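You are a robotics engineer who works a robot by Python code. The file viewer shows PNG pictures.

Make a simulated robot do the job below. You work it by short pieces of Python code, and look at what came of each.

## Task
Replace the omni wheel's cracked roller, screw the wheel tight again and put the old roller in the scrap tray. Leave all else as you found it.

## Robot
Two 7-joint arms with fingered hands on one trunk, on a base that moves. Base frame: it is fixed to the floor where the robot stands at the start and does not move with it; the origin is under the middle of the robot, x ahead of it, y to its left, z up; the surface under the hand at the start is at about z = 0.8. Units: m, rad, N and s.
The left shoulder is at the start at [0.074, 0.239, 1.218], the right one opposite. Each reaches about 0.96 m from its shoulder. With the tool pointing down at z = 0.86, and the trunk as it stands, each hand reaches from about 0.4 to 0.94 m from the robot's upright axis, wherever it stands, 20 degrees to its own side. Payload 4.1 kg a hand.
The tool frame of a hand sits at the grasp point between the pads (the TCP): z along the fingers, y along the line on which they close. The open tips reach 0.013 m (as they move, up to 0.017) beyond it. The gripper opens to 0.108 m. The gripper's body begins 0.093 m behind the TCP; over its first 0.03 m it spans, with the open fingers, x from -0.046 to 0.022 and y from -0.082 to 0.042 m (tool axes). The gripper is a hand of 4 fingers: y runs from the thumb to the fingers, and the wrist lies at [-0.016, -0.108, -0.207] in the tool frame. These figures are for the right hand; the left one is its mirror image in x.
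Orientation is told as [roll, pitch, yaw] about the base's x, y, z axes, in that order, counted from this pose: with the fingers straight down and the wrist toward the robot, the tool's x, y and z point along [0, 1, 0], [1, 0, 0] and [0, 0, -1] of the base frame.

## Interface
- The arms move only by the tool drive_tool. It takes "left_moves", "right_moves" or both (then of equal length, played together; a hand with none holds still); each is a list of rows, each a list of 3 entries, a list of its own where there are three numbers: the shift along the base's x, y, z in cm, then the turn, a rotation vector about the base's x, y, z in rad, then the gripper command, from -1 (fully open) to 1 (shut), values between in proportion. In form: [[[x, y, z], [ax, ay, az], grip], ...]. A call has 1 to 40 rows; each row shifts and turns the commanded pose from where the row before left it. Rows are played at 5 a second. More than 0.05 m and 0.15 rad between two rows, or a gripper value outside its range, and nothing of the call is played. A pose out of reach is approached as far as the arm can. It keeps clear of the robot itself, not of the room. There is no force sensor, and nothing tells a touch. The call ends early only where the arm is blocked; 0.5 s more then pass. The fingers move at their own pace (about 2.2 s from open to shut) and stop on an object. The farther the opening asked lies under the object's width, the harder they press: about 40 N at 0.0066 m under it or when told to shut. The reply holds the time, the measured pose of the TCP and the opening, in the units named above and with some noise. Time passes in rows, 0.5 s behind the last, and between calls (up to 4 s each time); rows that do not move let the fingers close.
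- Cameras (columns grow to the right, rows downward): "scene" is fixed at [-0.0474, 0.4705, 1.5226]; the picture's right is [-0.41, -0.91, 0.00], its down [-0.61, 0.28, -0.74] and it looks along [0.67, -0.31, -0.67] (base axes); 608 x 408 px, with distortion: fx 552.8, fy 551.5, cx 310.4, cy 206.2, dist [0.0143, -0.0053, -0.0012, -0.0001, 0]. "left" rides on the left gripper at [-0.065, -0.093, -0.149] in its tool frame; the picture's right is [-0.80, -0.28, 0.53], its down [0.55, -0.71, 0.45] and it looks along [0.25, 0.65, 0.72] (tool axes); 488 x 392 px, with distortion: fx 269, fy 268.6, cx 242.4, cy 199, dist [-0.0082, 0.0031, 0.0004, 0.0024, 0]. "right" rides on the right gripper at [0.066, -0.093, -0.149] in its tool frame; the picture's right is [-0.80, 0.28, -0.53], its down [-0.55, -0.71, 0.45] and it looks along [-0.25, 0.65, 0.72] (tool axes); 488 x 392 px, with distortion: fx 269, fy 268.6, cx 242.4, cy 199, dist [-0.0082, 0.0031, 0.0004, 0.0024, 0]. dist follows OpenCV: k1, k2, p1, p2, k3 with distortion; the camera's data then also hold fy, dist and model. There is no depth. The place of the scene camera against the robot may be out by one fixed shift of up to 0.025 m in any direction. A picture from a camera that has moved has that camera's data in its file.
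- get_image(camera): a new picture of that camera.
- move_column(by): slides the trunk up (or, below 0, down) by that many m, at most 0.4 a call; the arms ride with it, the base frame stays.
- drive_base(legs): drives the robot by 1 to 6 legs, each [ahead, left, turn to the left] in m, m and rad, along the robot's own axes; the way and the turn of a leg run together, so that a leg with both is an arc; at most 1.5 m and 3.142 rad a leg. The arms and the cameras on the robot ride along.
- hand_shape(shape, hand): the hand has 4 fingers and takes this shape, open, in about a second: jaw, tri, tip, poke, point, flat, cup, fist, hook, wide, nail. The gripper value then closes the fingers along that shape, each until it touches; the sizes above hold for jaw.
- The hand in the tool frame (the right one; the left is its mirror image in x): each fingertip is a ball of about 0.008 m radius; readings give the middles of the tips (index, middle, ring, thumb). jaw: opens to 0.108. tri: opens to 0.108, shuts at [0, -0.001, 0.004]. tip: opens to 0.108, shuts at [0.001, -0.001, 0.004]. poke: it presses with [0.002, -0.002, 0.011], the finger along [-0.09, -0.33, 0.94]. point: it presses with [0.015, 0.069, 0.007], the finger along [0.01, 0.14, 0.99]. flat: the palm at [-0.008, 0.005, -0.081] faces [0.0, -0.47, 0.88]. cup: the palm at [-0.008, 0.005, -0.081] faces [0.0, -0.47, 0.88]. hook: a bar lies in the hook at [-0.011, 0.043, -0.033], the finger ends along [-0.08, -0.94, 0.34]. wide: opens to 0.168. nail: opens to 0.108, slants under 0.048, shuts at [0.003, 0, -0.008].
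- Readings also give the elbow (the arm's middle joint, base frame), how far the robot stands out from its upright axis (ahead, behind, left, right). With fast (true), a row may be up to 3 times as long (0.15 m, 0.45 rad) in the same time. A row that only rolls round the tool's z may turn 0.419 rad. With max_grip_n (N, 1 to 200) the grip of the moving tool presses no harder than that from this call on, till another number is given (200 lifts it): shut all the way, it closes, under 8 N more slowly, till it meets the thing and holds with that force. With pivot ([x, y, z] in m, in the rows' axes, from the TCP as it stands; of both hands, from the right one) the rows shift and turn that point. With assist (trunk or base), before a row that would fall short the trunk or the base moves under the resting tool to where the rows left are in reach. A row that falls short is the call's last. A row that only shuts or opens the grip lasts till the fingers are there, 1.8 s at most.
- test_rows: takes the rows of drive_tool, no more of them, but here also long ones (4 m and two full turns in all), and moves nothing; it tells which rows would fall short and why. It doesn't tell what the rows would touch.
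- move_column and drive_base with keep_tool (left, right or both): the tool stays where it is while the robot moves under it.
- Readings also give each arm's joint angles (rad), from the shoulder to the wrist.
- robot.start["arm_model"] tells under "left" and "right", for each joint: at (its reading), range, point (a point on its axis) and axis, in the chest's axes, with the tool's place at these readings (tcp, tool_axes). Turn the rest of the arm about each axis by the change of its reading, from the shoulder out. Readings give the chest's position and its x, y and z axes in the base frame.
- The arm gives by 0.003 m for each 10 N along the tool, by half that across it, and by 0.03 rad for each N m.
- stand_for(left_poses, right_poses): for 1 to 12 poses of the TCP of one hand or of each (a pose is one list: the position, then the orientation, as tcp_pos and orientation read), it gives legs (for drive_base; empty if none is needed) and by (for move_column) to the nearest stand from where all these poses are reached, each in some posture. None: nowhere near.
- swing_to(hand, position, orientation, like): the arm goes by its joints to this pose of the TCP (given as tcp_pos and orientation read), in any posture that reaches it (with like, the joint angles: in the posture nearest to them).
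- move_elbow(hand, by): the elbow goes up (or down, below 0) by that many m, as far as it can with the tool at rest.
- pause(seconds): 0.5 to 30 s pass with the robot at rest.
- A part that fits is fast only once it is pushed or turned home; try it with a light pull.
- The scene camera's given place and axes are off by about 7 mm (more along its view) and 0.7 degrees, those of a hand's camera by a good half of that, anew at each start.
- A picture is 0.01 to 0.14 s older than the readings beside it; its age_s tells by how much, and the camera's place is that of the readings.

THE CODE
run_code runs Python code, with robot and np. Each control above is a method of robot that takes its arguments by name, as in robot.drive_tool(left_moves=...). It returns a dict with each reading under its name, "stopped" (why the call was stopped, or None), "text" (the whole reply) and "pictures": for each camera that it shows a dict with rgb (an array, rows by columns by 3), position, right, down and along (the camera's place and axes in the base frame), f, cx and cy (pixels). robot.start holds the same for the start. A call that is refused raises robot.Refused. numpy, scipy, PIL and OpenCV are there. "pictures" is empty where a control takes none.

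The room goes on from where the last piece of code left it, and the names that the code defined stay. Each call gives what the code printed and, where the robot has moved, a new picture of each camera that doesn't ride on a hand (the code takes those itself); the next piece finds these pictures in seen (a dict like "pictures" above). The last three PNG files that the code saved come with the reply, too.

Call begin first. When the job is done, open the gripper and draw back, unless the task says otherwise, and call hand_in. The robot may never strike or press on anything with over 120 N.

Request:
begin()

```text
The code runs in /workdir/runs/start0.
time: 0.0
left_tcp_pos: [0.4688, 0.3794, 0.9842]
left_orientation: [0.0, 0.001, 0.0]
left_opening: 0.1075
left_shape: jaw
left_fingertips: [[-0.0086, 0.061, 0.0042], [0.0099, 0.0616, 0.0037], [0.0281, 0.0622, 0.0004], [0.007, -0.0615, 0.0025]]
left_joint angles: [0.195, 0.55, 0.195, 2.519, 0.613, -2.014, 0.407]
left_elbow: [0.1771, 0.4398, 0.9079]
right_tcp_pos: [0.6518, -0.1716, 1.0123]
right_orientation: [0.0, 0.002, -0.001]
right_opening: 0.1075
right_shape: jaw
right_fingertips: [[0.0089, 0.0614, 0.0042], [-0.0103, 0.0617, 0.0036], [-0.0277, 0.0617, -0.0001], [-0.0068, -0.0603, 0.0019]]
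right_joint angles: [1.169, 0.991, -0.922, 1.801, -2.176, 1.396, -2.135]
right_elbow: [0.3836, -0.4823, 1.1969]
trunk travel left (down, up): [-0.724, 0.216]
robot x, y, heading: [0.001, -0.0022, 0.003]
stands out: [0.734, 0.289, 0.519, 0.558]
chest position: [0.0042, -0.0001, 1.2179]
chest axes: [[1.0, 0.0, -0.0036], [0.0, 1.0, -0.0003], [0.0036, 0.0003, 1.0]]
at 0 s; pictures: scene
```

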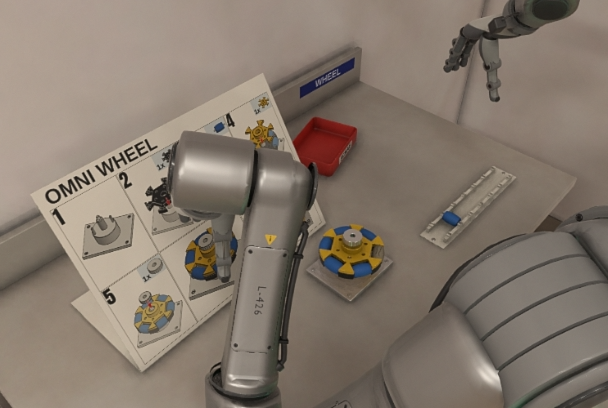

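```python
from PIL import Image
import json
def save(p,name,scale=2):
    im=Image.fromarray(np.asarray(p['rgb']).astype(np.uint8))
    im=im.resize((int(im.width*scale),int(im.height*scale)),Image.LANCZOS); im.save(name)
print(robot.start.keys())
print(robot.start['arm_model'])
for c in ['scene','left','right']:
    r=robot.get_image(camera=c); p=r['pictures'][c]; save(p,c+'.png',2)
    print({k:v for k,v in p.items() if k!='rgb'})
```

```text
dict_keys(['stopped', 'text', 'time', 'left_tcp_pos', 'left_orientation', 'left_opening', 'left_shape', 'left_fingertips', 'left_joint angles', 'left_elbow', 'right_tcp_pos', 'right_orientation', 'right_opening', 'right_shape', 'right_fingertips', 'right_joint angles', 'right_elbow', 'trunk travel left (down, up)', 'robot x, y, heading', 'stands out', 'chest position', 'chest axes', 'pictures', 'arm_model'])
{'left': {'at': [0.19513, 0.54978, 0.19478, 2.51868, 0.61296, -2.01376, 0.40596], 'range': [[-1.15192, 2.96706], [-0.40143, 2.56563], [-2.56563, 2.56563], [0.03491, 2.51327], [-2.86234, 2.86234], [-2.00713, 2.00713], [-3.00197, 3.00197]], 'point': [[0.0656, 0.1653, 0.0006], [0.0699, 0.2388, 0.001], [0.0918, 0.2982, -0.0948], [0.173, 0.4403, -0.3094], [0.2432, 0.4149, -0.2283], [0.3535, 0.3948, -0.0232], [0.3869, 0.3948, -0.067]], 'axis': [[0.0011, -0.9553, -0.2958], [0.9804, -0.0573, 0.1887], [-0.1908, -0.5172, 0.8343], [0.2385, -0.8489, -0.4717], [-0.4004, 0.3565, -0.8441], [-0.3138, -0.9188, -0.2392], [-0.6062, 0.0, 0.7953]], 'slides': [False, False, False, False, False, False, False], 'tcp': [0.4629, 0.3786, -0.2296], 'tool_axes': [[-0.0003, 1.0, -0.0002], [1.0, 0.0003, 0.0055], [0.0055, -0.0002, -1.0]]}, 'right': {'at': [1.16902, 0.99222, -0.92101, 1.80031, -2.17695, 1.39591, -2.13471], 'range': [[-1.15192, 2.96706], [-0.40143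, 2.56563], [-2.56563, 2.56563], [0.03491, 2.51327], [-2.86234, 2.86234], [-2.00713, 2.00713], [-3.00197, 3.00197]], 'point': [[0.0656, -0.166, 0.0005], [0.0856, -0.2357, 0.0132], [0.167, -0.3159, 0.0021], [0.3792, -0.4813, -0.0186], [0.4614, -0.4099, -0.0013], [0.5352, -0.1882, 0.006], [0.5686, -0.1882, -0.0377]], 'axis': [[-0.0011, -0.9554, 0.2953], [-0.3879, -0.2718, -0.8807], [0.7089, -0.6986, -0.0966], [-0.0475, -0.184, 0.9818], [0.5239, 0.8323, 0.1814], [-0.6719, 0.5346, -0.5126], [0.6067, 0.0003, -0.7949]], 'slides': [False, False, False, False, False, False, False], 'tcp': [0.6447, -0.172, -0.2003], 'tool_axes': [[-0.0001, 1.0, 0.0003], [1.0, 0.0001, 0.0062], [0.0062, 0.0003, -1.0]]}}
{'position': array([-0.0474,  0.4705,  1.5226]), 'right': array([-0.414 , -0.9103,  0.    ]), 'down': array([-0.6128,  0.2787, -0.7395]), 'along': array([ 0.6732, -0.3061, -0.6731]), 'f': 552.8, 'cx': 310.4, 'cy': 206.2, 'fy': 551.5, 'dist': array([ 0.0143, -0.0053, -0.0012, -0.0001,  0.    ]), 'model': 'radial', 'age_s': 0.124}
{'position': array([0.3767, 0.3145, 1.1345]), 'right': array([-0.2836, -0.7985, -0.531 ]), 'down': array([-0.7075,  0.548 , -0.4462]), 'along': array([ 0.6472,  0.2491, -0.7204]), 'f': 269.0, 'cx': 242.4, 'cy': 199.0, 'fy': 268.6, 'dist': array([-0.0082,  0.0031,  0.0004,  0.0024,  0.    ]), 'model': 'radial', 'age_s': 0.123}
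{'position': array([ 0.5588, -0.1066,  1.1626]), 'right': array([ 0.2839, -0.7981,  0.5315]), 'down': array([-0.7065, -0.5489, -0.4467]), 'along': array([ 0.6482, -0.2487, -0.7196]), 'f': 269.0, 'cx': 242.4, 'cy': 199.0, 'fy': 268.6, 'dist': array([-0.0082,  0.0031,  0.0004,  0.0024,  0.    ]), 'model': 'radial', 'age_s': 0.125}
at 0 s; pictures: scene.png, left.png, right.png
```

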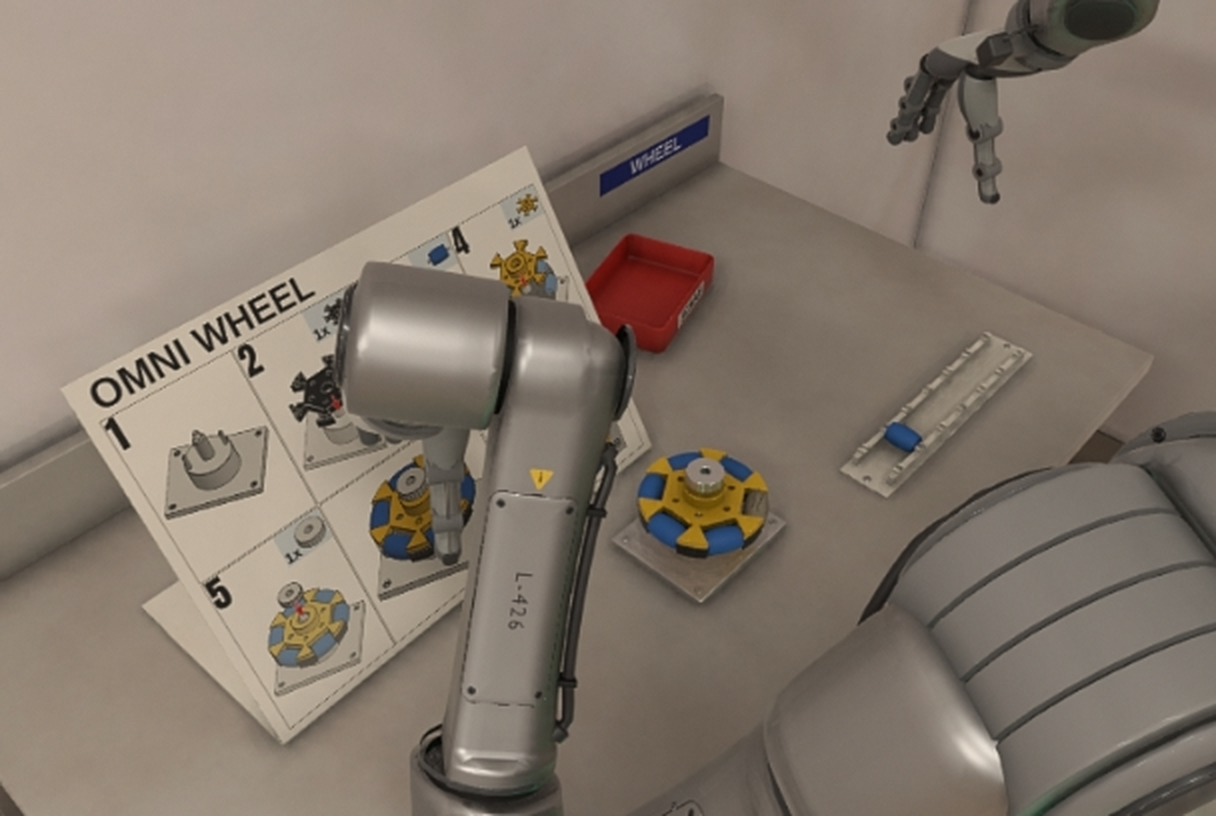

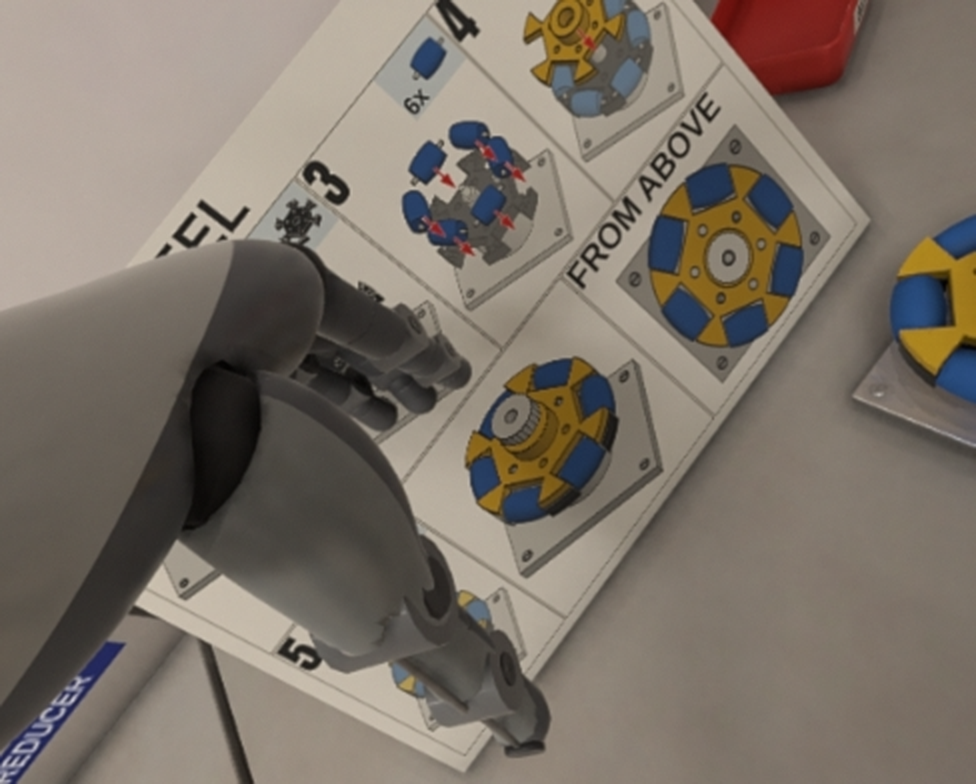

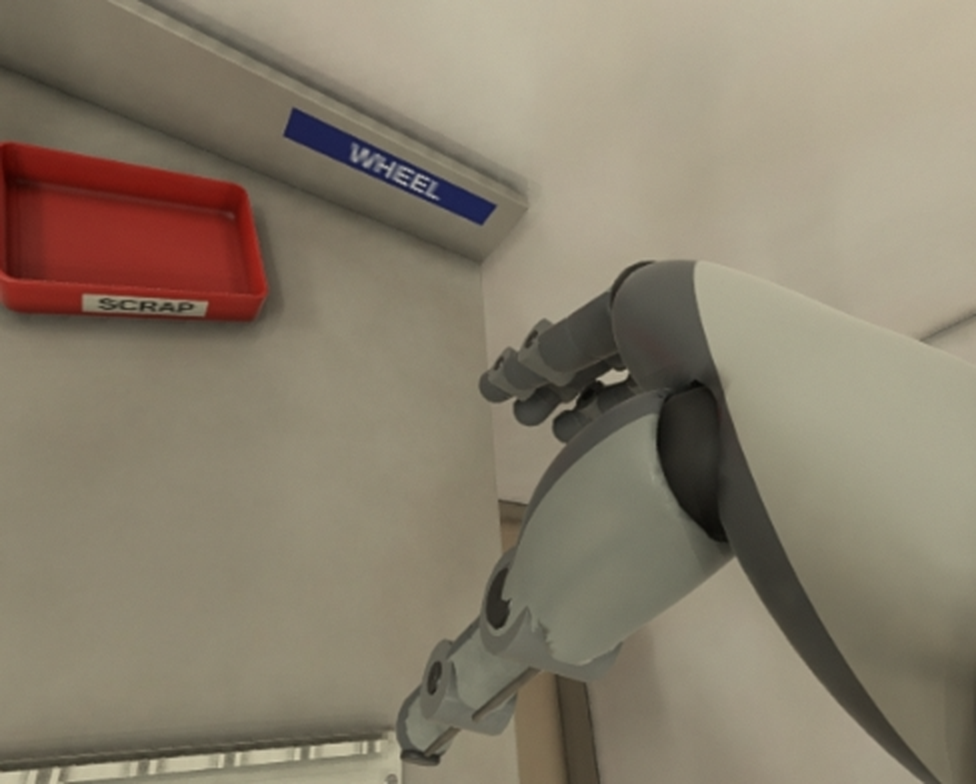

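```python
import cv2
from scipy.spatial.transform import Rotation as Rot
np.set_printoptions(precision=4,suppress=True)
def Kof(p): return np.array([[p['f'],0,p['cx']],[0,p.get('fy',p['f']),p['cy']],[0,0,1.]])
def Rof(p): return np.array([p['right'],p['down'],p['along']]).T
def ray(p,u,v):
    x=cv2.undistortPoints(np.array([[[u,v]]],float),Kof(p),np.array(p['dist'],float))[0,0]
    d=Rof(p)@np.array([x[0],x[1],1]); return d/np.linalg.norm(d)
def bp(p,u,v,z):
    d=ray(p,u,v); o=np.array(p['position']); return o+d*(z-o[2])/d[2]
def proj(p,X):
    X=np.atleast_2d(np.array(X,float)); Xc=(X-np.array(p['position']))@Rof(p)
    return cv2.projectPoints(Xc,np.zeros(3),np.zeros(3),Kof(p),np.array(p['dist'],float))[0][:,0]
def tri(obs):
    A=np.zeros((3,3));b=np.zeros(3)
    for p,u,v in obs:
        d=ray(p,u,v);M=np.eye(3)-np.outer(d,d);A+=M;b+=M@np.array(p['position'])
    X=np.linalg.solve(A,b)
    return X,[np.round(proj(p,X)[0]-[u,v],1) for p,u,v in obs]
def crop(p,name,box,scale=4):
    im=Image.fromarray(np.asarray(p['rgb']).astype(np.uint8)).crop(box)
    im=im.resize((int(im.width*scale),int(im.height*scale)),Image.BICUBIC); im.save(name)
S0=robot.get_image(camera='scene')['pictures']['scene']
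for n,(u,v,z) in dict(nut=(352.5,235,.87),wheel=(352,250,.84),b1=(306,268,.805),b2=(350,300,.805),b3=(394,260,.805),roller=(451,218,.815),r1=(420,235,.8),r2=(443,249,.8),r3=(516,177,.8),tray=(325,147,.8),tc=(576,178,.8),tc2=(360,81,.8),bl=(141,371,.8),br=(325,223,.8)).items(): print(n,bp(S0,u,v,z))
crop(S0,'a.png',(290,200,420,310),7)
crop(S0,'b.png',(410,150,540,260),7)
```

```text
nut [0.5116 0.1396 0.87  ]
wheel [0.506  0.1417 0.84  ]
b1 [0.5295 0.2165 0.805 ]
b2 [0.437  0.1796 0.805 ]
b3 [0.483  0.0694 0.805 ]
roller [ 0.5224 -0.0753  0.815 ]
r1 [ 0.5203 -0.0086  0.8   ]
r2 [ 0.4733 -0.0267  0.8   ]
r3 [ 0.5814 -0.2801  0.8   ]
tray [0.8386 0.0323 0.8   ]
tc [ 0.5278 -0.3893  0.8   ]
tc2 [ 1.0604 -0.174   0.8   ]
bl [0.4513 0.5154 0.8   ]
br [0.6211 0.1364 0.8   ]
at 0 s; pictures: a.png, b.png
```

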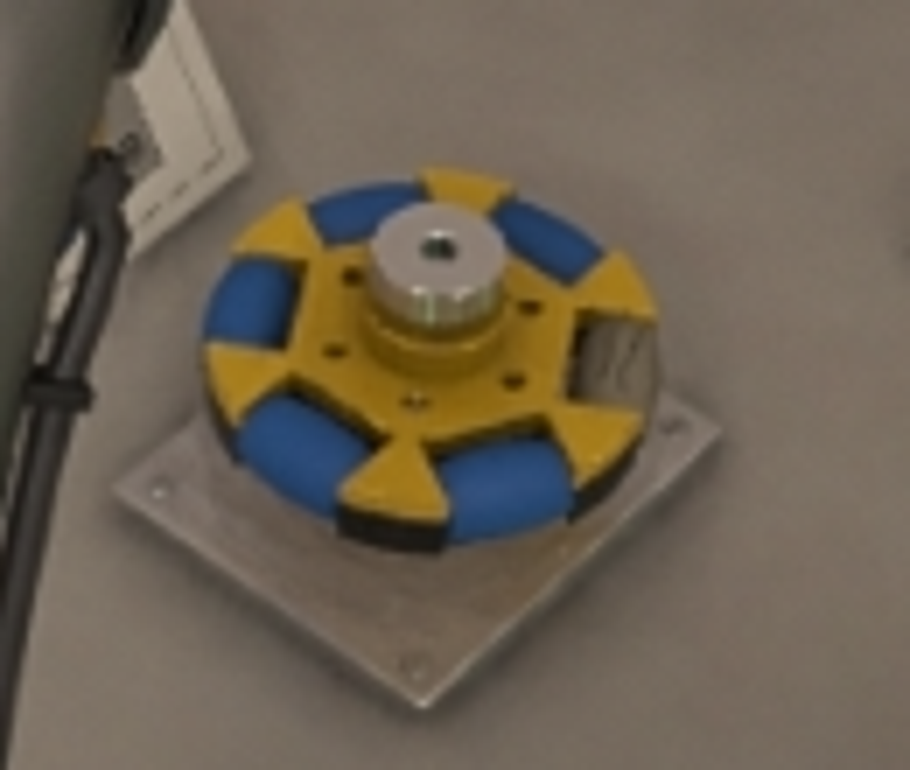

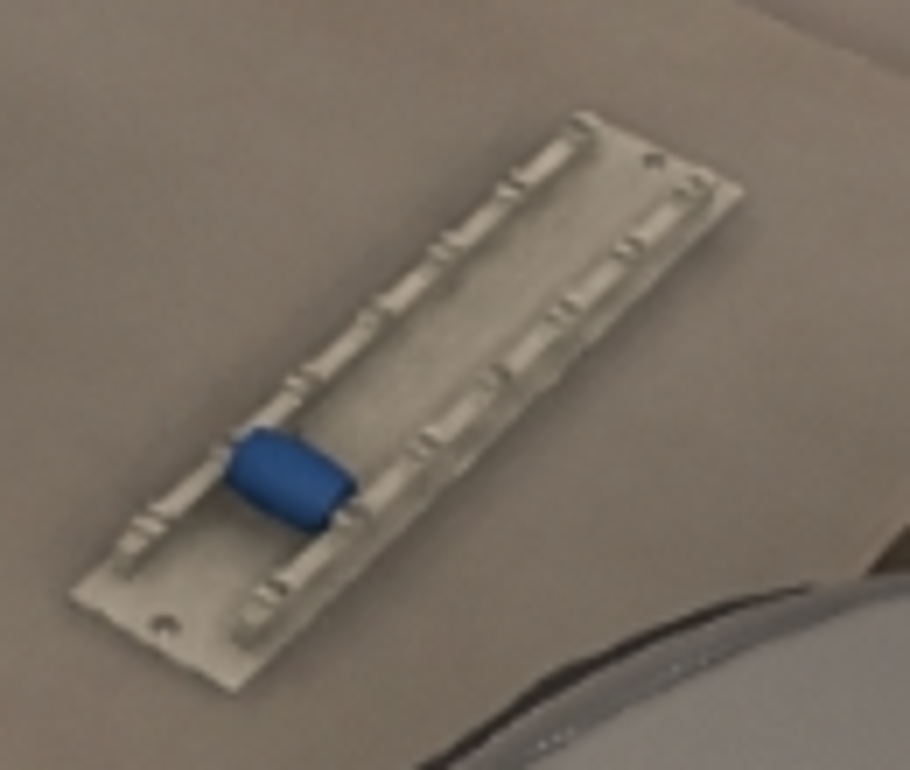

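```python
R0=np.array([[0,1,0],[1,0,0],[0,0,-1.]])
def Rm(o): return Rot.from_euler('xyz',o).as_matrix()@R0
def ori(R): return Rot.from_matrix(R@R0.T).as_euler('xyz')
last=robot.start
GR={'left':-1.,'right':-1.}
def upd(r):
    global last
    if 'left_tcp_pos' in r: last=r
    return r
def pose(h,r=None):
    r=r or last
    return np.array(r[h+'_tcp_pos']),Rm(r[h+'_orientation'])
CMD={h:pose(h) for h in GR}
def st(h,r=None):
    r=r or last
    print(h,'t',r['time'],'pos',np.array(r[h+'_tcp_pos']),'ori',np.array(r[h+'_orientation']),'open',r[h+'_opening'],'stop',r['stopped'],'q',np.array(r[h+'_joint angles']))
def mkrows(p0,Ra,p1,Rb,g,step=0.03,astep=0.12):
    dp=np.array(p1)-p0; dr=Rot.from_matrix(Rb@Ra.T).as_rotvec()
    n=max(1,int(np.ceil(max(np.linalg.norm(dp)/step,np.linalg.norm(dr)/astep)-1e-9)))
    return [[list(dp*100/n),list(dr/n),float(g)] for i in range(n)]
def play(h,rows,**kw):
    r=None
    for i in range(0,len(rows),40):
        r=upd(robot.drive_tool(**{h+'_moves':rows[i:i+40]},**kw))
        if r['stopped']:
            print('STOPPED',r['stopped']); CMD[h]=pose(h); return r
        p,R=CMD[h]
        for row in rows[i:i+40]:
            p=p+np.array(row[0])/100; R=Rot.from_rotvec(row[1]).as_matrix()@R; GR[h]=row[2]
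        CMD[h]=(p,R)
    return r
def go(h,p=None,R=None,g=None,step=0.03,astep=0.12,quiet=False,test=False,**kw):
    p0,Ra=CMD[h]
    p=p0 if p is None else np.array(p,float); R=Ra if R is None else (Rm(R) if np.ndim(R)==1 else R); g=GR[h] if g is None else g
    rows=mkrows(p0,Ra,p,R,g,step,astep)
    if test:
        print(robot.test_rows(**{h+'_moves':rows})['text']); return
    r=play(h,rows,**kw)
    if not quiet: st(h)
    return r
def pic(c,name=None,scale=2):
    r=robot.get_image(camera=c); p=r['pictures'][c]
    if name: save(p,name,scale)
    return p
go('left',[0.47,0.40,1.12],test=True)
go('left',[0.47,0.40,1.12])
go('left',[0.40,0.60,1.12],test=True)
L1=pic('left','left.png')
```

```text
left hand would fall short: row 1, 2 (row 1: joint 4, 6 at its end (1 is at the shoulder); short by 0.019 m and 0.0 rad; another posture of the arm reaches the last pose; with assist the robot looks for a place from which the rows are in reach)
left fingertips at the last pose, as now bent (base frame): [[0.531, 0.39, 1.117], [0.532, 0.409, 1.117], [0.532, 0.427, 1.121], [0.409, 0.406, 1.119]]
left t 1.1 pos [0.4724 0.3834 1.0003] ori [-0.001  0.003  0.   ] open 0.1075 stop None q [ 0.216  0.621  0.204  2.52   0.693 -2.016  0.469]
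every row is in reach
left fingertips at the last pose, as now bent (base frame): [[0.461, 0.573, 0.999], [0.462, 0.592, 0.999], [0.462, 0.61, 1.003], [0.339, 0.589, 1.001]]
at 1 s; pictures: scene, left.png
```

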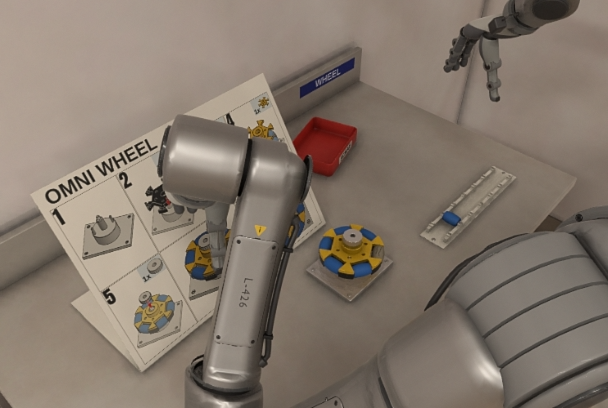

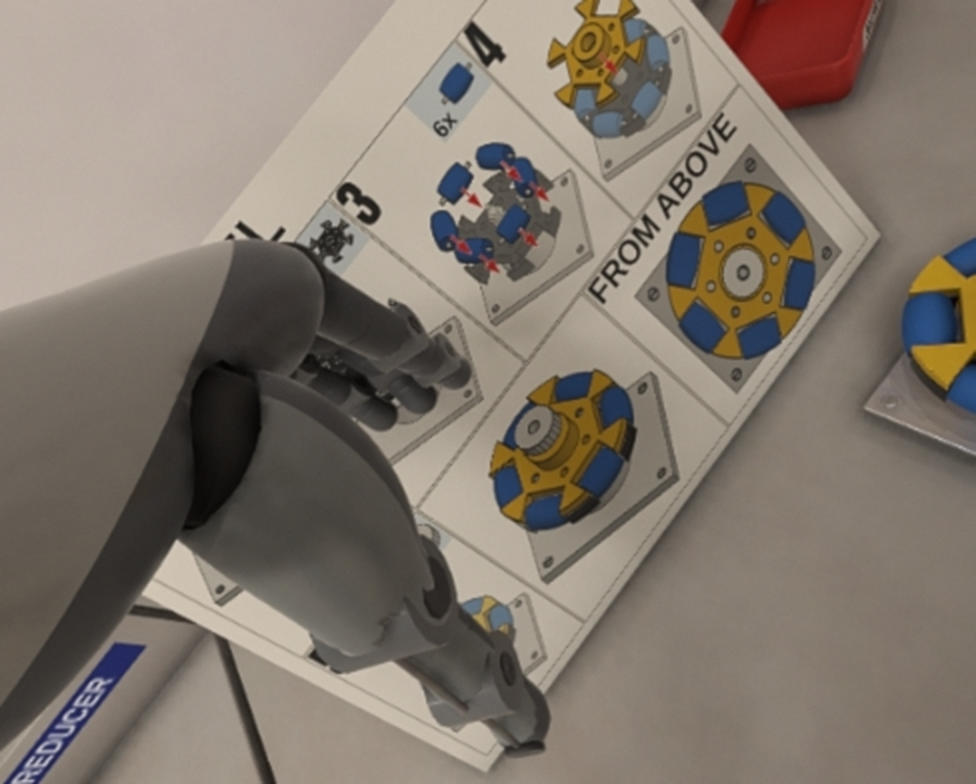

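```python
print(last['text'])
CMD['left']=pose('left')
def play(h,rows,**kw):
    r=None
    for i in range(0,len(rows),40):
        r=upd(robot.drive_tool(**{h+'_moves':rows[i:i+40]},**kw))
        p,R=CMD[h]
        piv=kw.get('pivot')
        if piv is not None: pv=np.array(piv,float)
        for row in rows[i:i+40]:
            dR=Rot.from_rotvec(row[1]).as_matrix()
            p=p+np.array(row[0])/100
            if piv is not None:
                p=p+pv-dR@pv; pv=dR@pv
            R=dR@R; GR[h]=row[2]
        CMD[h]=(p,R)
        pm,Rmm=pose(h)
        e=np.linalg.norm(pm-p); ea=np.linalg.norm(Rot.from_matrix(Rmm@R.T).as_rotvec())
        first=r['text'].split('time:')[0].strip()
        if first: print('MSG:',first)
        if r['stopped'] or e>0.012 or ea>0.08:
            print('STOPPED/OFF',r['stopped'],'err',pm-p,ea); CMD[h]=pose(h); return r
    return r
go('left',[0.42,0.62,1.02],test=True)
r=go('left',[0.42,0.62,1.02])
print(r['text'])
L2=pic('left','left.png')
```

```text
time: 1.1
left_tcp_pos: [0.4724, 0.3834, 1.0003]
left_orientation: [-0.001, 0.003, 0.0]
left_opening: 0.1075
left_shape: jaw
left_fingertips: [[-0.0086, 0.061, 0.0042], [0.0099, 0.0616, 0.0037], [0.0281, 0.0622, 0.0004], [0.007, -0.0615, 0.0025]]
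left_joint angles: [0.216, 0.621, 0.204, 2.52, 0.693, -2.016, 0.469]
left_elbow: [0.1833, 0.4612, 0.9252]
left hand out of reach, approached as far as the arm can: row 1 (row 1: joint 4, 6 at its end (1 is at the shoulder); short by 0.009 m and 0.0 rad)
right_tcp_pos: [0.6516, -0.1718, 1.0125]
right_orientation: [0.0, 0.002, -0.001]
right_opening: 0.1075
right_shape: jaw
right_fingertips: [[0.0089, 0.0614, 0.0042], [-0.0103, 0.0617, 0.0036], [-0.0277, 0.0617, -0.0001], [-0.0068, -0.0603, 0.0019]]
right_joint angles: [1.169, 0.993, -0.922, 1.799, -2.175, 1.396, -2.136]
right_elbow: [0.3834, -0.4809, 1.1988]
left joints allow a turn about the tool's z of: [4.189, 0.0]
trunk travel left (down, up): [-0.724, 0.216]
robot x, y, heading: [0.001, -0.0022, 0.003]
stands out: [0.734, 0.289, 0.543, 0.558]
chest position: [0.0042, 0.0001, 1.2177]
chest axes: [[1.0, 0.0, -0.0036], [0.0, 1.0, -0.0004], [0.0036, 0.0004, 1.0]]
every row is in reach
left fingertips at the last pose, as now bent (base frame): [[0.479, 0.61, 1.019], [0.48, 0.629, 1.019], [0.48, 0.647, 1.023], [0.357, 0.626, 1.021]]
left t 3.5 pos [0.4196 0.6189 1.022 ] ori [-0.001  0.001  0.   ] open 0.1075 stop None q [-0.188  0.997  0.716  2.122  1.189 -1.604  0.098]
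time: 3.5
left_tcp_pos: [0.4196, 0.6189, 1.022]
left_orientation: [-0.001, 0.001, 0.0]
left_opening: 0.1075
left_shape: jaw
left_fingertips: [[-0.0086, 0.061, 0.0042], [0.0099, 0.0616, 0.0037], [0.0281, 0.0622, 0.0004], [0.007, -0.0615, 0.0025]]
left_joint angles: [-0.188, 0.997, 0.716, 2.122, 1.189, -1.604, 0.098]
left_elbow: [0.0352, 0.5737, 1.0263]
right_tcp_pos: [0.6517, -0.1714, 1.0124]
right_orientation: [-0.002, 0.002, -0.001]
right_opening: 0.1075
right_shape: jaw
right_fingertips: [[0.0089, 0.0614, 0.0042], [-0.0103, 0.0617, 0.0036], [-0.0277, 0.0617, -0.0001], [-0.0068, -0.0603, 0.0019]]
right_joint angles: [1.169, 0.993, -0.922, 1.798, -2.175, 1.395, -2.138]
right_elbow: [0.3834, -0.4809, 1.1988]
left joints allow a turn about the tool's z of: [3.316, -2.443]
trunk travel left (down, up): [-0.724, 0.216]
robot x, y, heading: [0.001, -0.0022, 0.003]
stands out: [0.734, 0.289, 0.674, 0.557]
chest position: [0.0042, 0.0014, 1.2175]
chest axes: [[1.0, 0.0, -0.0031], [0.0, 1.0, -0.001], [0.0031, 0.001, 1.0]]
at 4 s; pictures: scene, left.png
```

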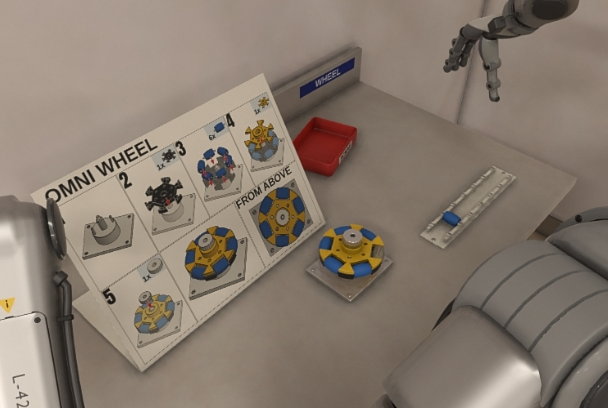

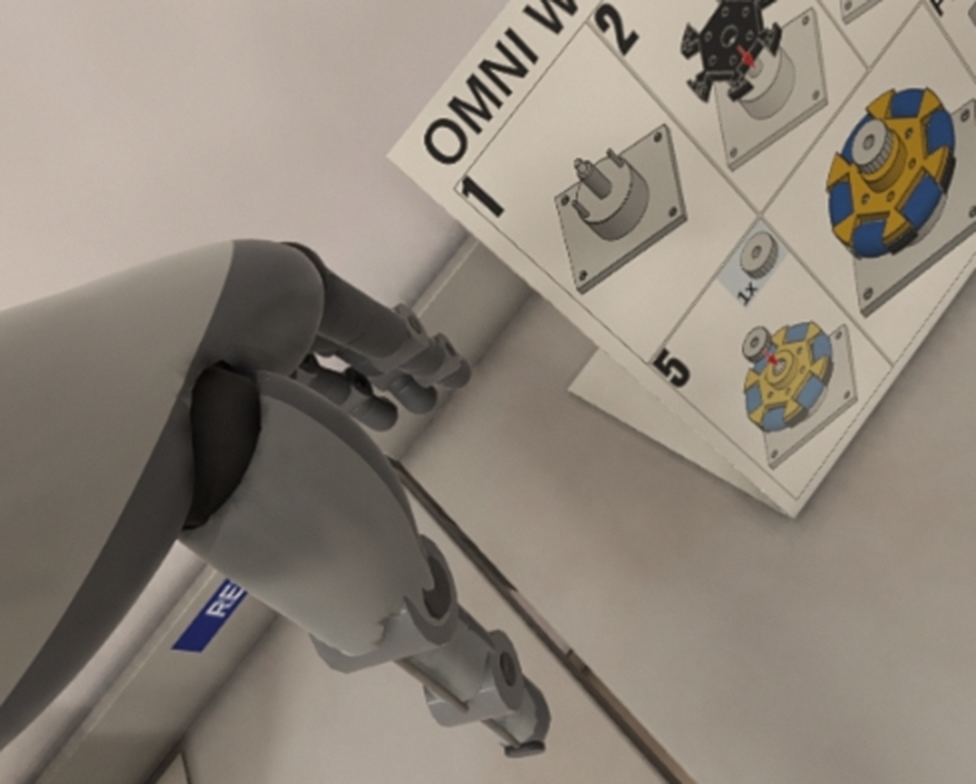

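```python
def avgpic(c,n=4):
    ps=[pic(c) for i in range(n)]
    p=dict(ps[-1]); p['rgb']=np.mean([np.asarray(q['rgb'],float) for q in ps],0).round().astype(np.uint8)
    for k in ['position','right','down','along']: p[k]=np.mean([q[k] for q in ps],0)
    return p
S1=avgpic('scene',6)
crop(S1,'a.png',(30,70,330,380),4)
L2=avgpic('left')
crop(L2,'b.png',(260,0,488,250),5)
crop(L1,'c.png',(190,0,440,200),5)
```

```text
at 4 s; pictures: a.png, b.png, c.png
```

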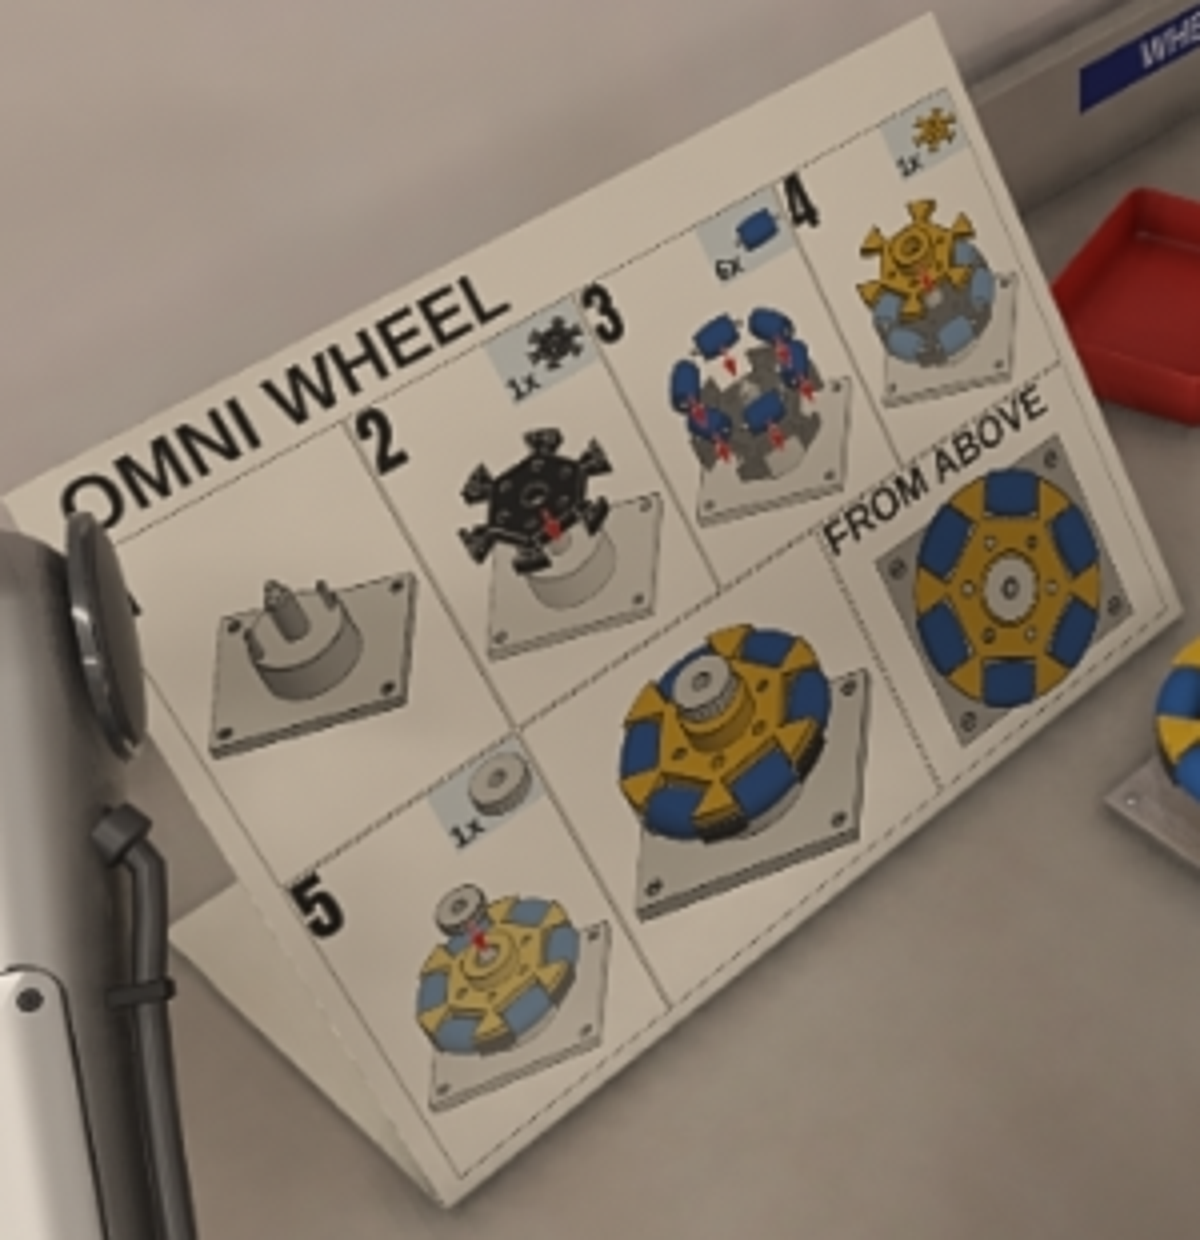

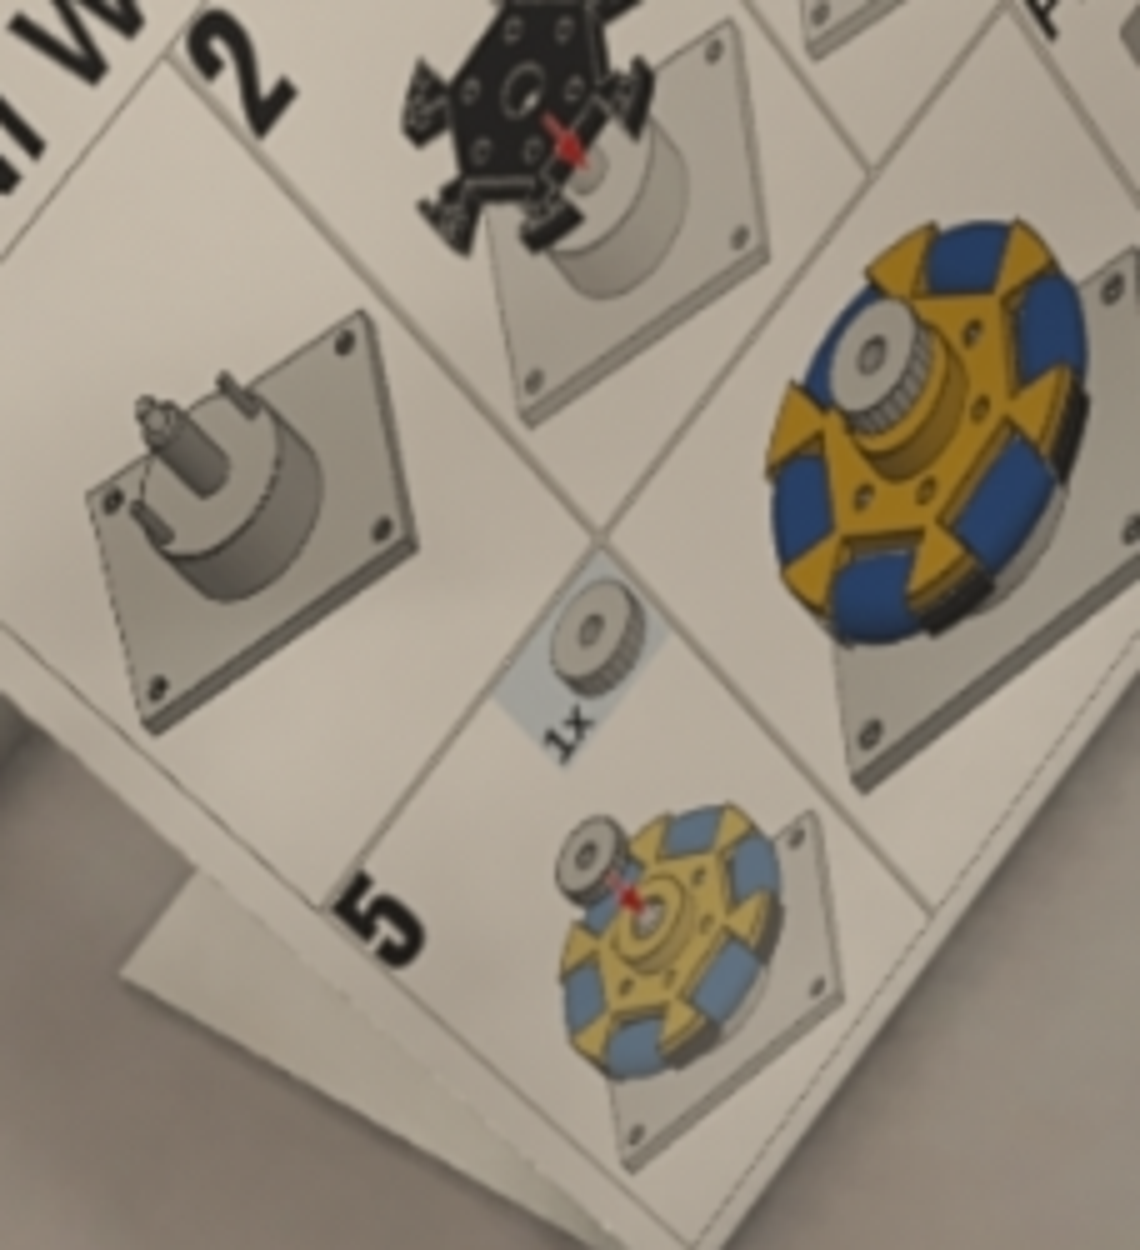

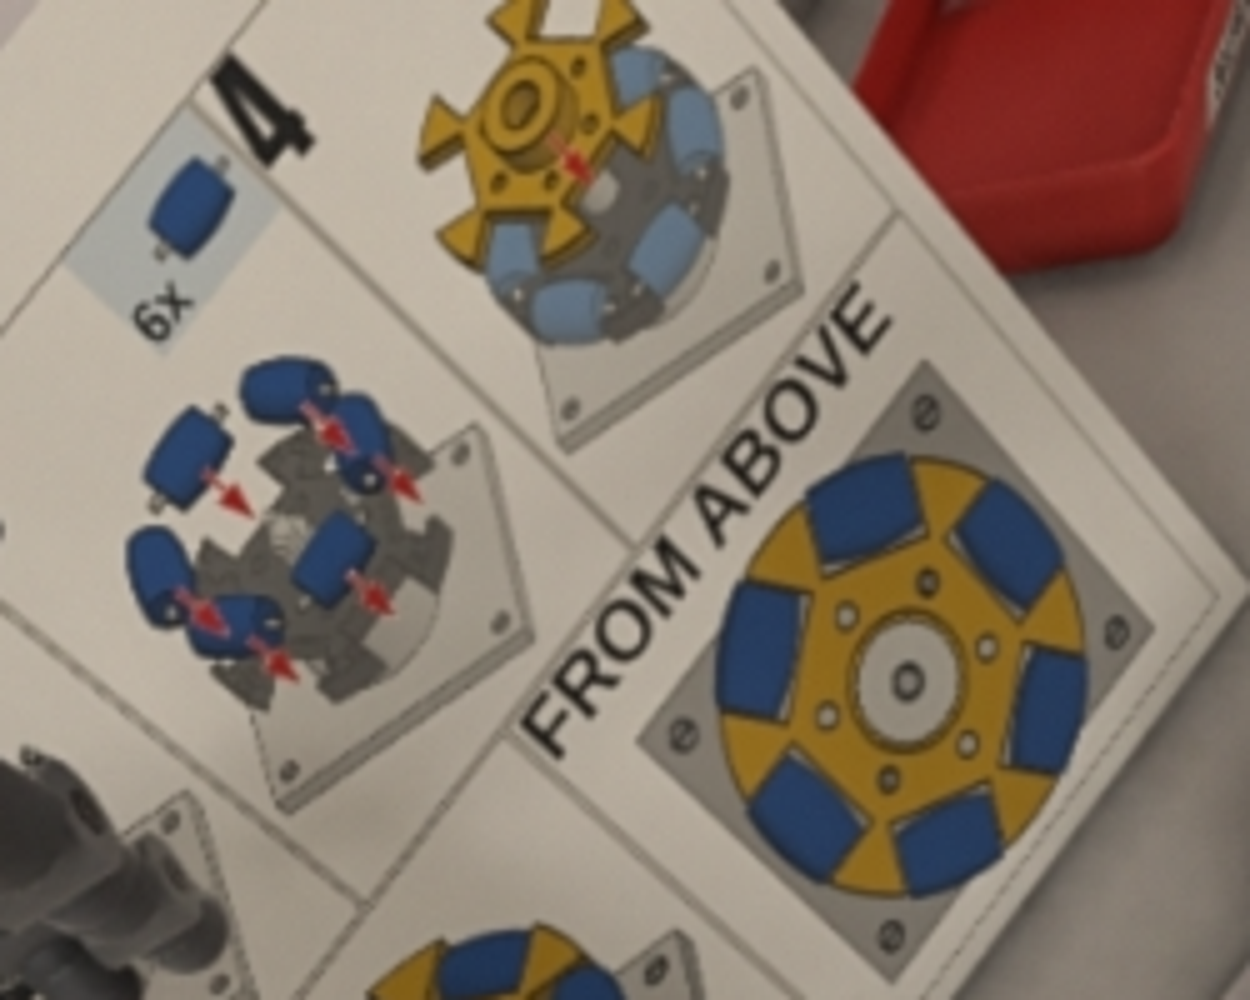

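```python
print(tri([(S0,31,194),(L2,194,78)]))
print(tri([(S1,141.5,371),(L2,397,259)]))
print(tri([(S1,325.5,222.5),(L1,440,118)]))
def play(h,rows,**kw):
    r=None
    for i in range(0,len(rows),40):
        r=upd(robot.drive_tool(**{h+'_moves':rows[i:i+40]},**kw))
        p,R=CMD[h]
        piv=kw.get('pivot')
        if piv is not None: pv=np.array(piv,float)
        for row in rows[i:i+40]:
            dR=Rot.from_rotvec(row[1]).as_matrix()
            p=p+np.array(row[0])/100
            if piv is not None:
                p=p+pv-dR@pv; pv=dR@pv
            R=dR@R; GR[h]=row[2]
        CMD[h]=(p,R)
        pm,Rmm=pose(h)
        e=np.linalg.norm(pm-p); ea=np.linalg.norm(Rot.from_matrix(Rmm@R.T).as_rotvec())
        known=('time','left_','right_','trunk travel','robot x','stands out','chest ','left joints allow','right joints allow')
        msg=[l for l in r['text'].split('\n') if l.strip() and not l.startswith(known)]
        if msg: print('MSG:',msg)
        if r['stopped'] or e>0.012 or ea>0.08 or any('out of reach' in m for m in msg):
            print('STOPPED/OFF',r['stopped'],'err',pm-p,ea); CMD[h]=pose(h); r['bad']=True; return r
    return r
go('right',[0.52,-0.06,1.0],[0,0,0.2],test=True)
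go('right',[0.52,-0.06,1.0],[0,0,0.2])
V=[avgpic('right',3)]; save(V[-1],'a.png')
go('right',[0.50,0.08,1.0],[0,0,0.4],test=True)
```

```text
(array([0.5683, 0.5793, 1.0706]), [array([-7.1,  1.8]), array([ 7.1, -5.9])])
(array([0.4297, 0.5195, 0.8264]), [array([-4.2,  3.5]), array([ 3.9, -4.8])])
(array([0.6015, 0.1459, 0.8214]), [array([-0.4,  0.3]), array([ 0.5, -0.7])])
every row is in reach
right fingertips at the last pose, as now bent (base frame): [[0.577, -0.039, 0.997], [0.582, -0.058, 0.997], [0.585, -0.075, 1.001], [0.46, -0.079, 0.999]]
right t 5.7 pos [ 0.5181 -0.0603  1.0015] ori [0.002 0.003 0.197] open 0.1075 stop None q [ 1.215  0.838 -0.984  2.159 -2.229  1.58  -1.88 ]
every row is in reach
right fingertips at the last pose, as now bent (base frame): [[0.551, 0.112, 0.997], [0.56, 0.095, 0.997], [0.567, 0.078, 1.001], [0.445, 0.05, 0.999]]
at 6 s; pictures: scene, a.png
```

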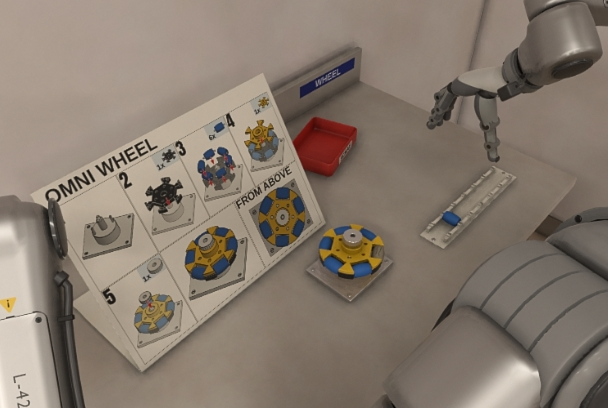

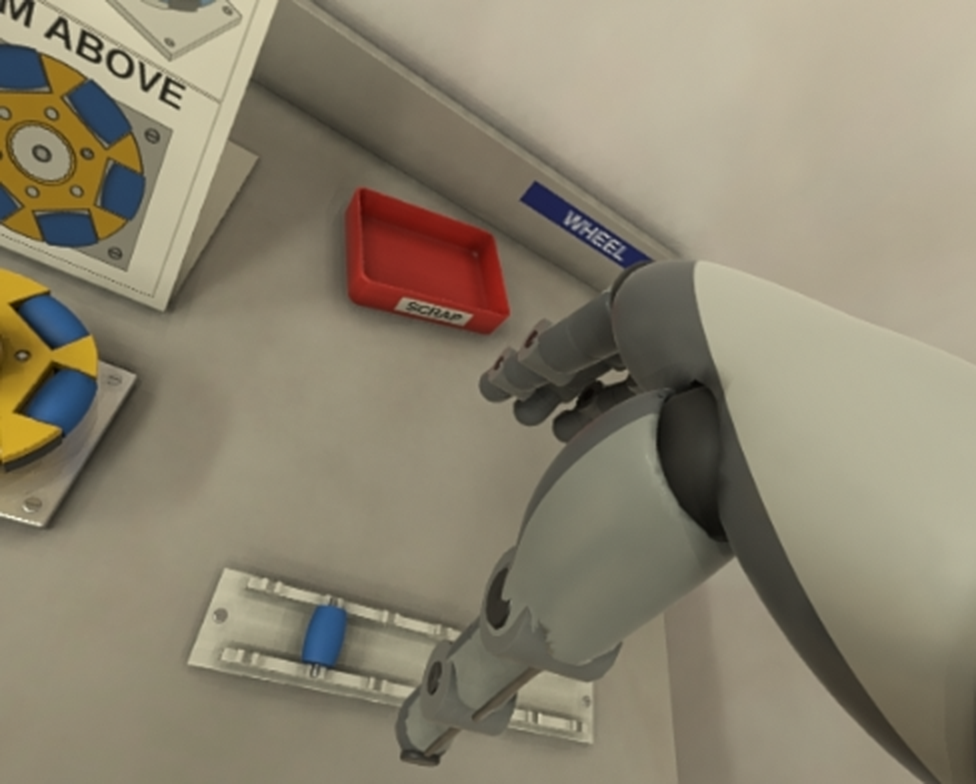

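```python
views=[([0.50,0.08,1.0],[0,0,0.4]),([0.50,0.13,0.96],[0,0,0.9]),([0.50,0.12,0.96],[0,0,0.0])]
for i,(p,o) in enumerate(views):
    r=go('right',p,o)
    if r.get('bad'): break
    V.append(avgpic('right',3)); V[-1]['tcp']=pose('right'); save(V[-1],'v%d.png'%i)
```

```text
right t 7.3 pos [0.5004 0.0842 1.0012] ori [ 0.002 -0.001  0.402] open 0.1075 stop None q [ 1.328  0.494 -1.047  1.979 -2.281  1.588 -1.929]
right t 8.9 pos [0.4974 0.1318 0.9609] ori [-0.005 -0.005  0.901] open 0.1075 stop None q [ 1.278  0.469 -1.114  1.831 -2.171  1.208 -2.45 ]
right t 10.9 pos [0.4983 0.1207 0.9613] ori [ 0.001 -0.001  0.001] open 0.1075 stop None q [ 1.395  0.298 -1.185  1.831 -2.368  1.782 -1.489]
at 11 s; pictures: scene, v0.png, v1.png, v2.png
```

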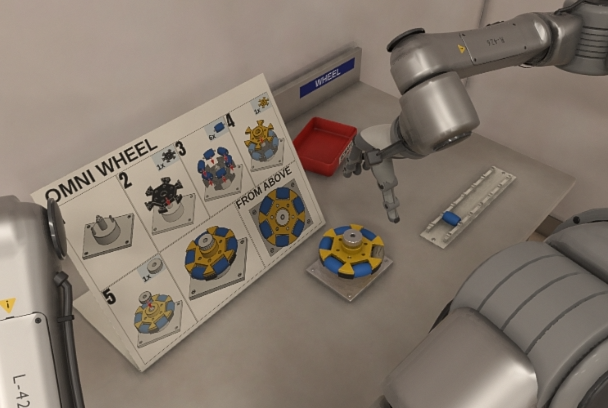

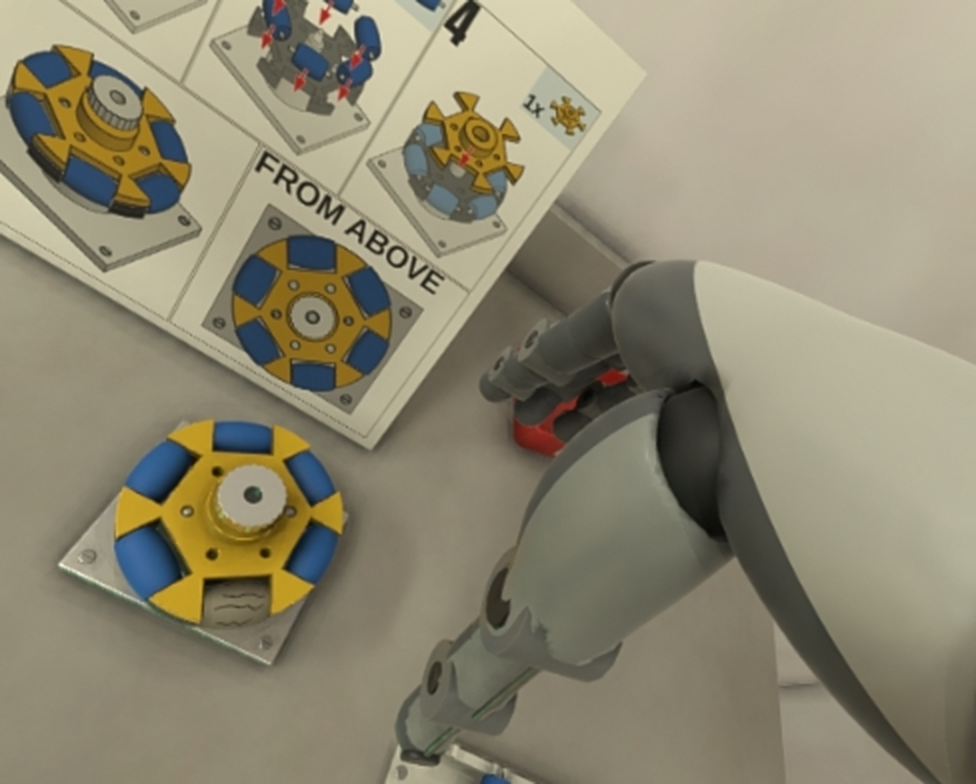

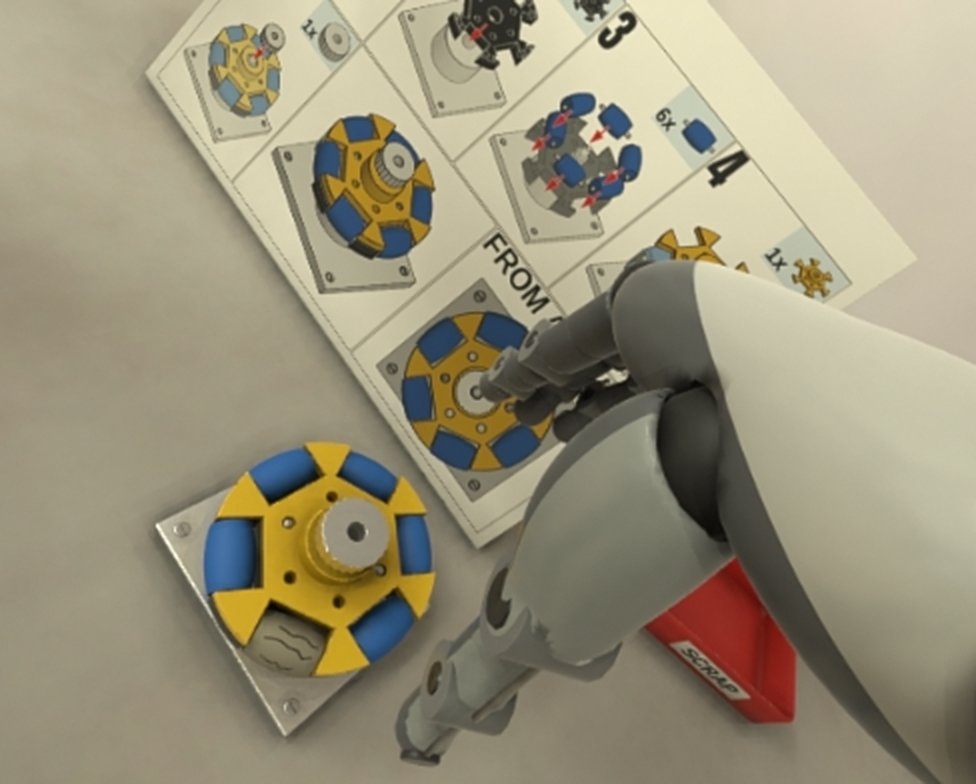

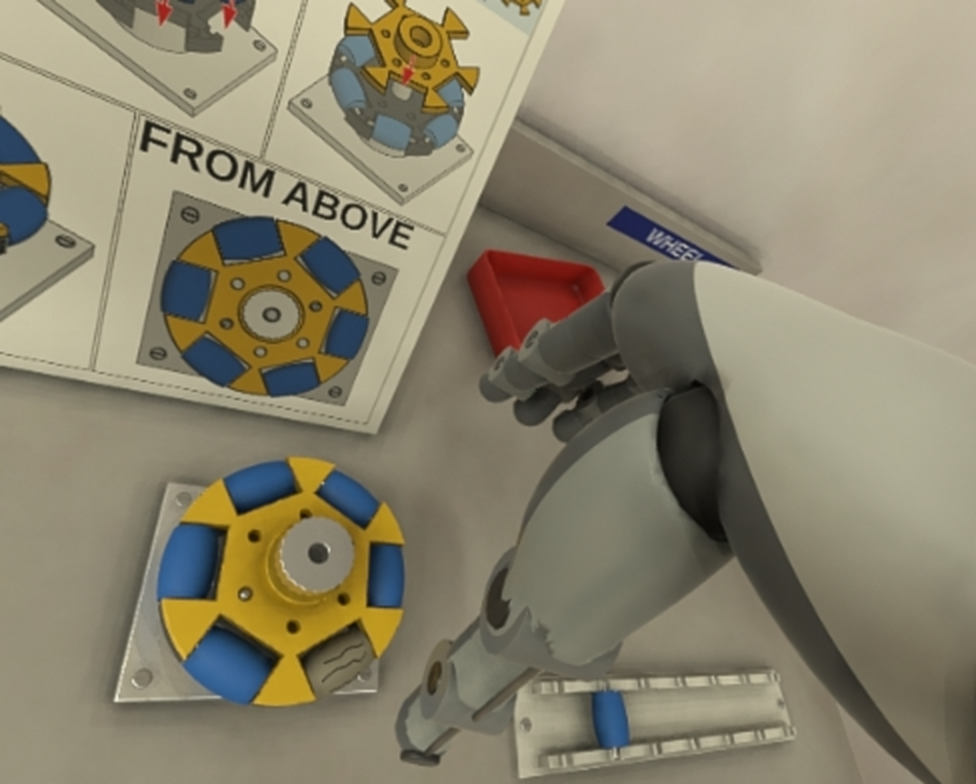

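```python
views=[([0.49,0.12,0.96],[0,0,-0.4]),([0.49,0.11,0.96],[0,-0.35,0.4]),([0.49,0.11,0.96],[0.35,0,0.6]),([0.49,0.12,0.96],[0,0,1.5]),([0.49,0.12,0.96],[-0.25,0.1,1.0])]
for i,(p,o) in enumerate(views):
    p0,Ra=CMD['right']
    t=robot.test_rows(right_moves=mkrows(p0,Ra,p,Rm(o),-1))['text']
    if not t.startswith('every'): print(i,t); continue
    r=go('right',p,o)
    if r.get('bad'): break
    V.append(avgpic('right',3)); V[-1]['tcp']=pose('right')
def mosaic(ps,name,cols=3,scale=1):
    ims=[np.asarray(p['rgb'] if isinstance(p,dict) else p) for p in ps]
    while len(ims)%cols: ims.append(np.zeros_like(ims[0]))
    M=np.vstack([np.hstack(ims[i:i+cols]) for i in range(0,len(ims),cols)])
    save({'rgb':M},name,scale)
mosaic(V[4:],'a.png',3,1.2)
```

```text
right t 12.3 pos [0.49   0.1215 0.961 ] ori [-0.004 -0.001 -0.399] open 0.1075 stop None q [ 1.583  0.215 -1.356  1.688 -2.136  1.85  -1.023]
right t 14.3 pos [0.4903 0.1111 0.9611] ori [ 0.    -0.351  0.403] open 0.1075 stop None q [ 1.7    0.401 -1.63   2.142 -2.634  1.443 -1.206]
right t 15.7 pos [0.4897 0.1112 0.962 ] ori [ 0.348 -0.003  0.598] open 0.1075 stop None q [ 1.702  0.637 -1.689  1.906 -2.114  0.606 -1.637]
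right t 18.4 pos [0.4879 0.1205 0.9613] ori [0.002 0.001 1.5  ] open 0.1075 stop None q [ 2.244  0.276 -2.258  1.733 -2.395 -0.213 -1.719]
right t 20.2 pos [0.4895 0.1203 0.9604] ori [-0.248  0.097  1.   ] open 0.1075 stop None q [ 2.278  0.223 -2.121  1.815 -1.957  0.445 -1.819]
at 20 s; pictures: scene, a.png
```

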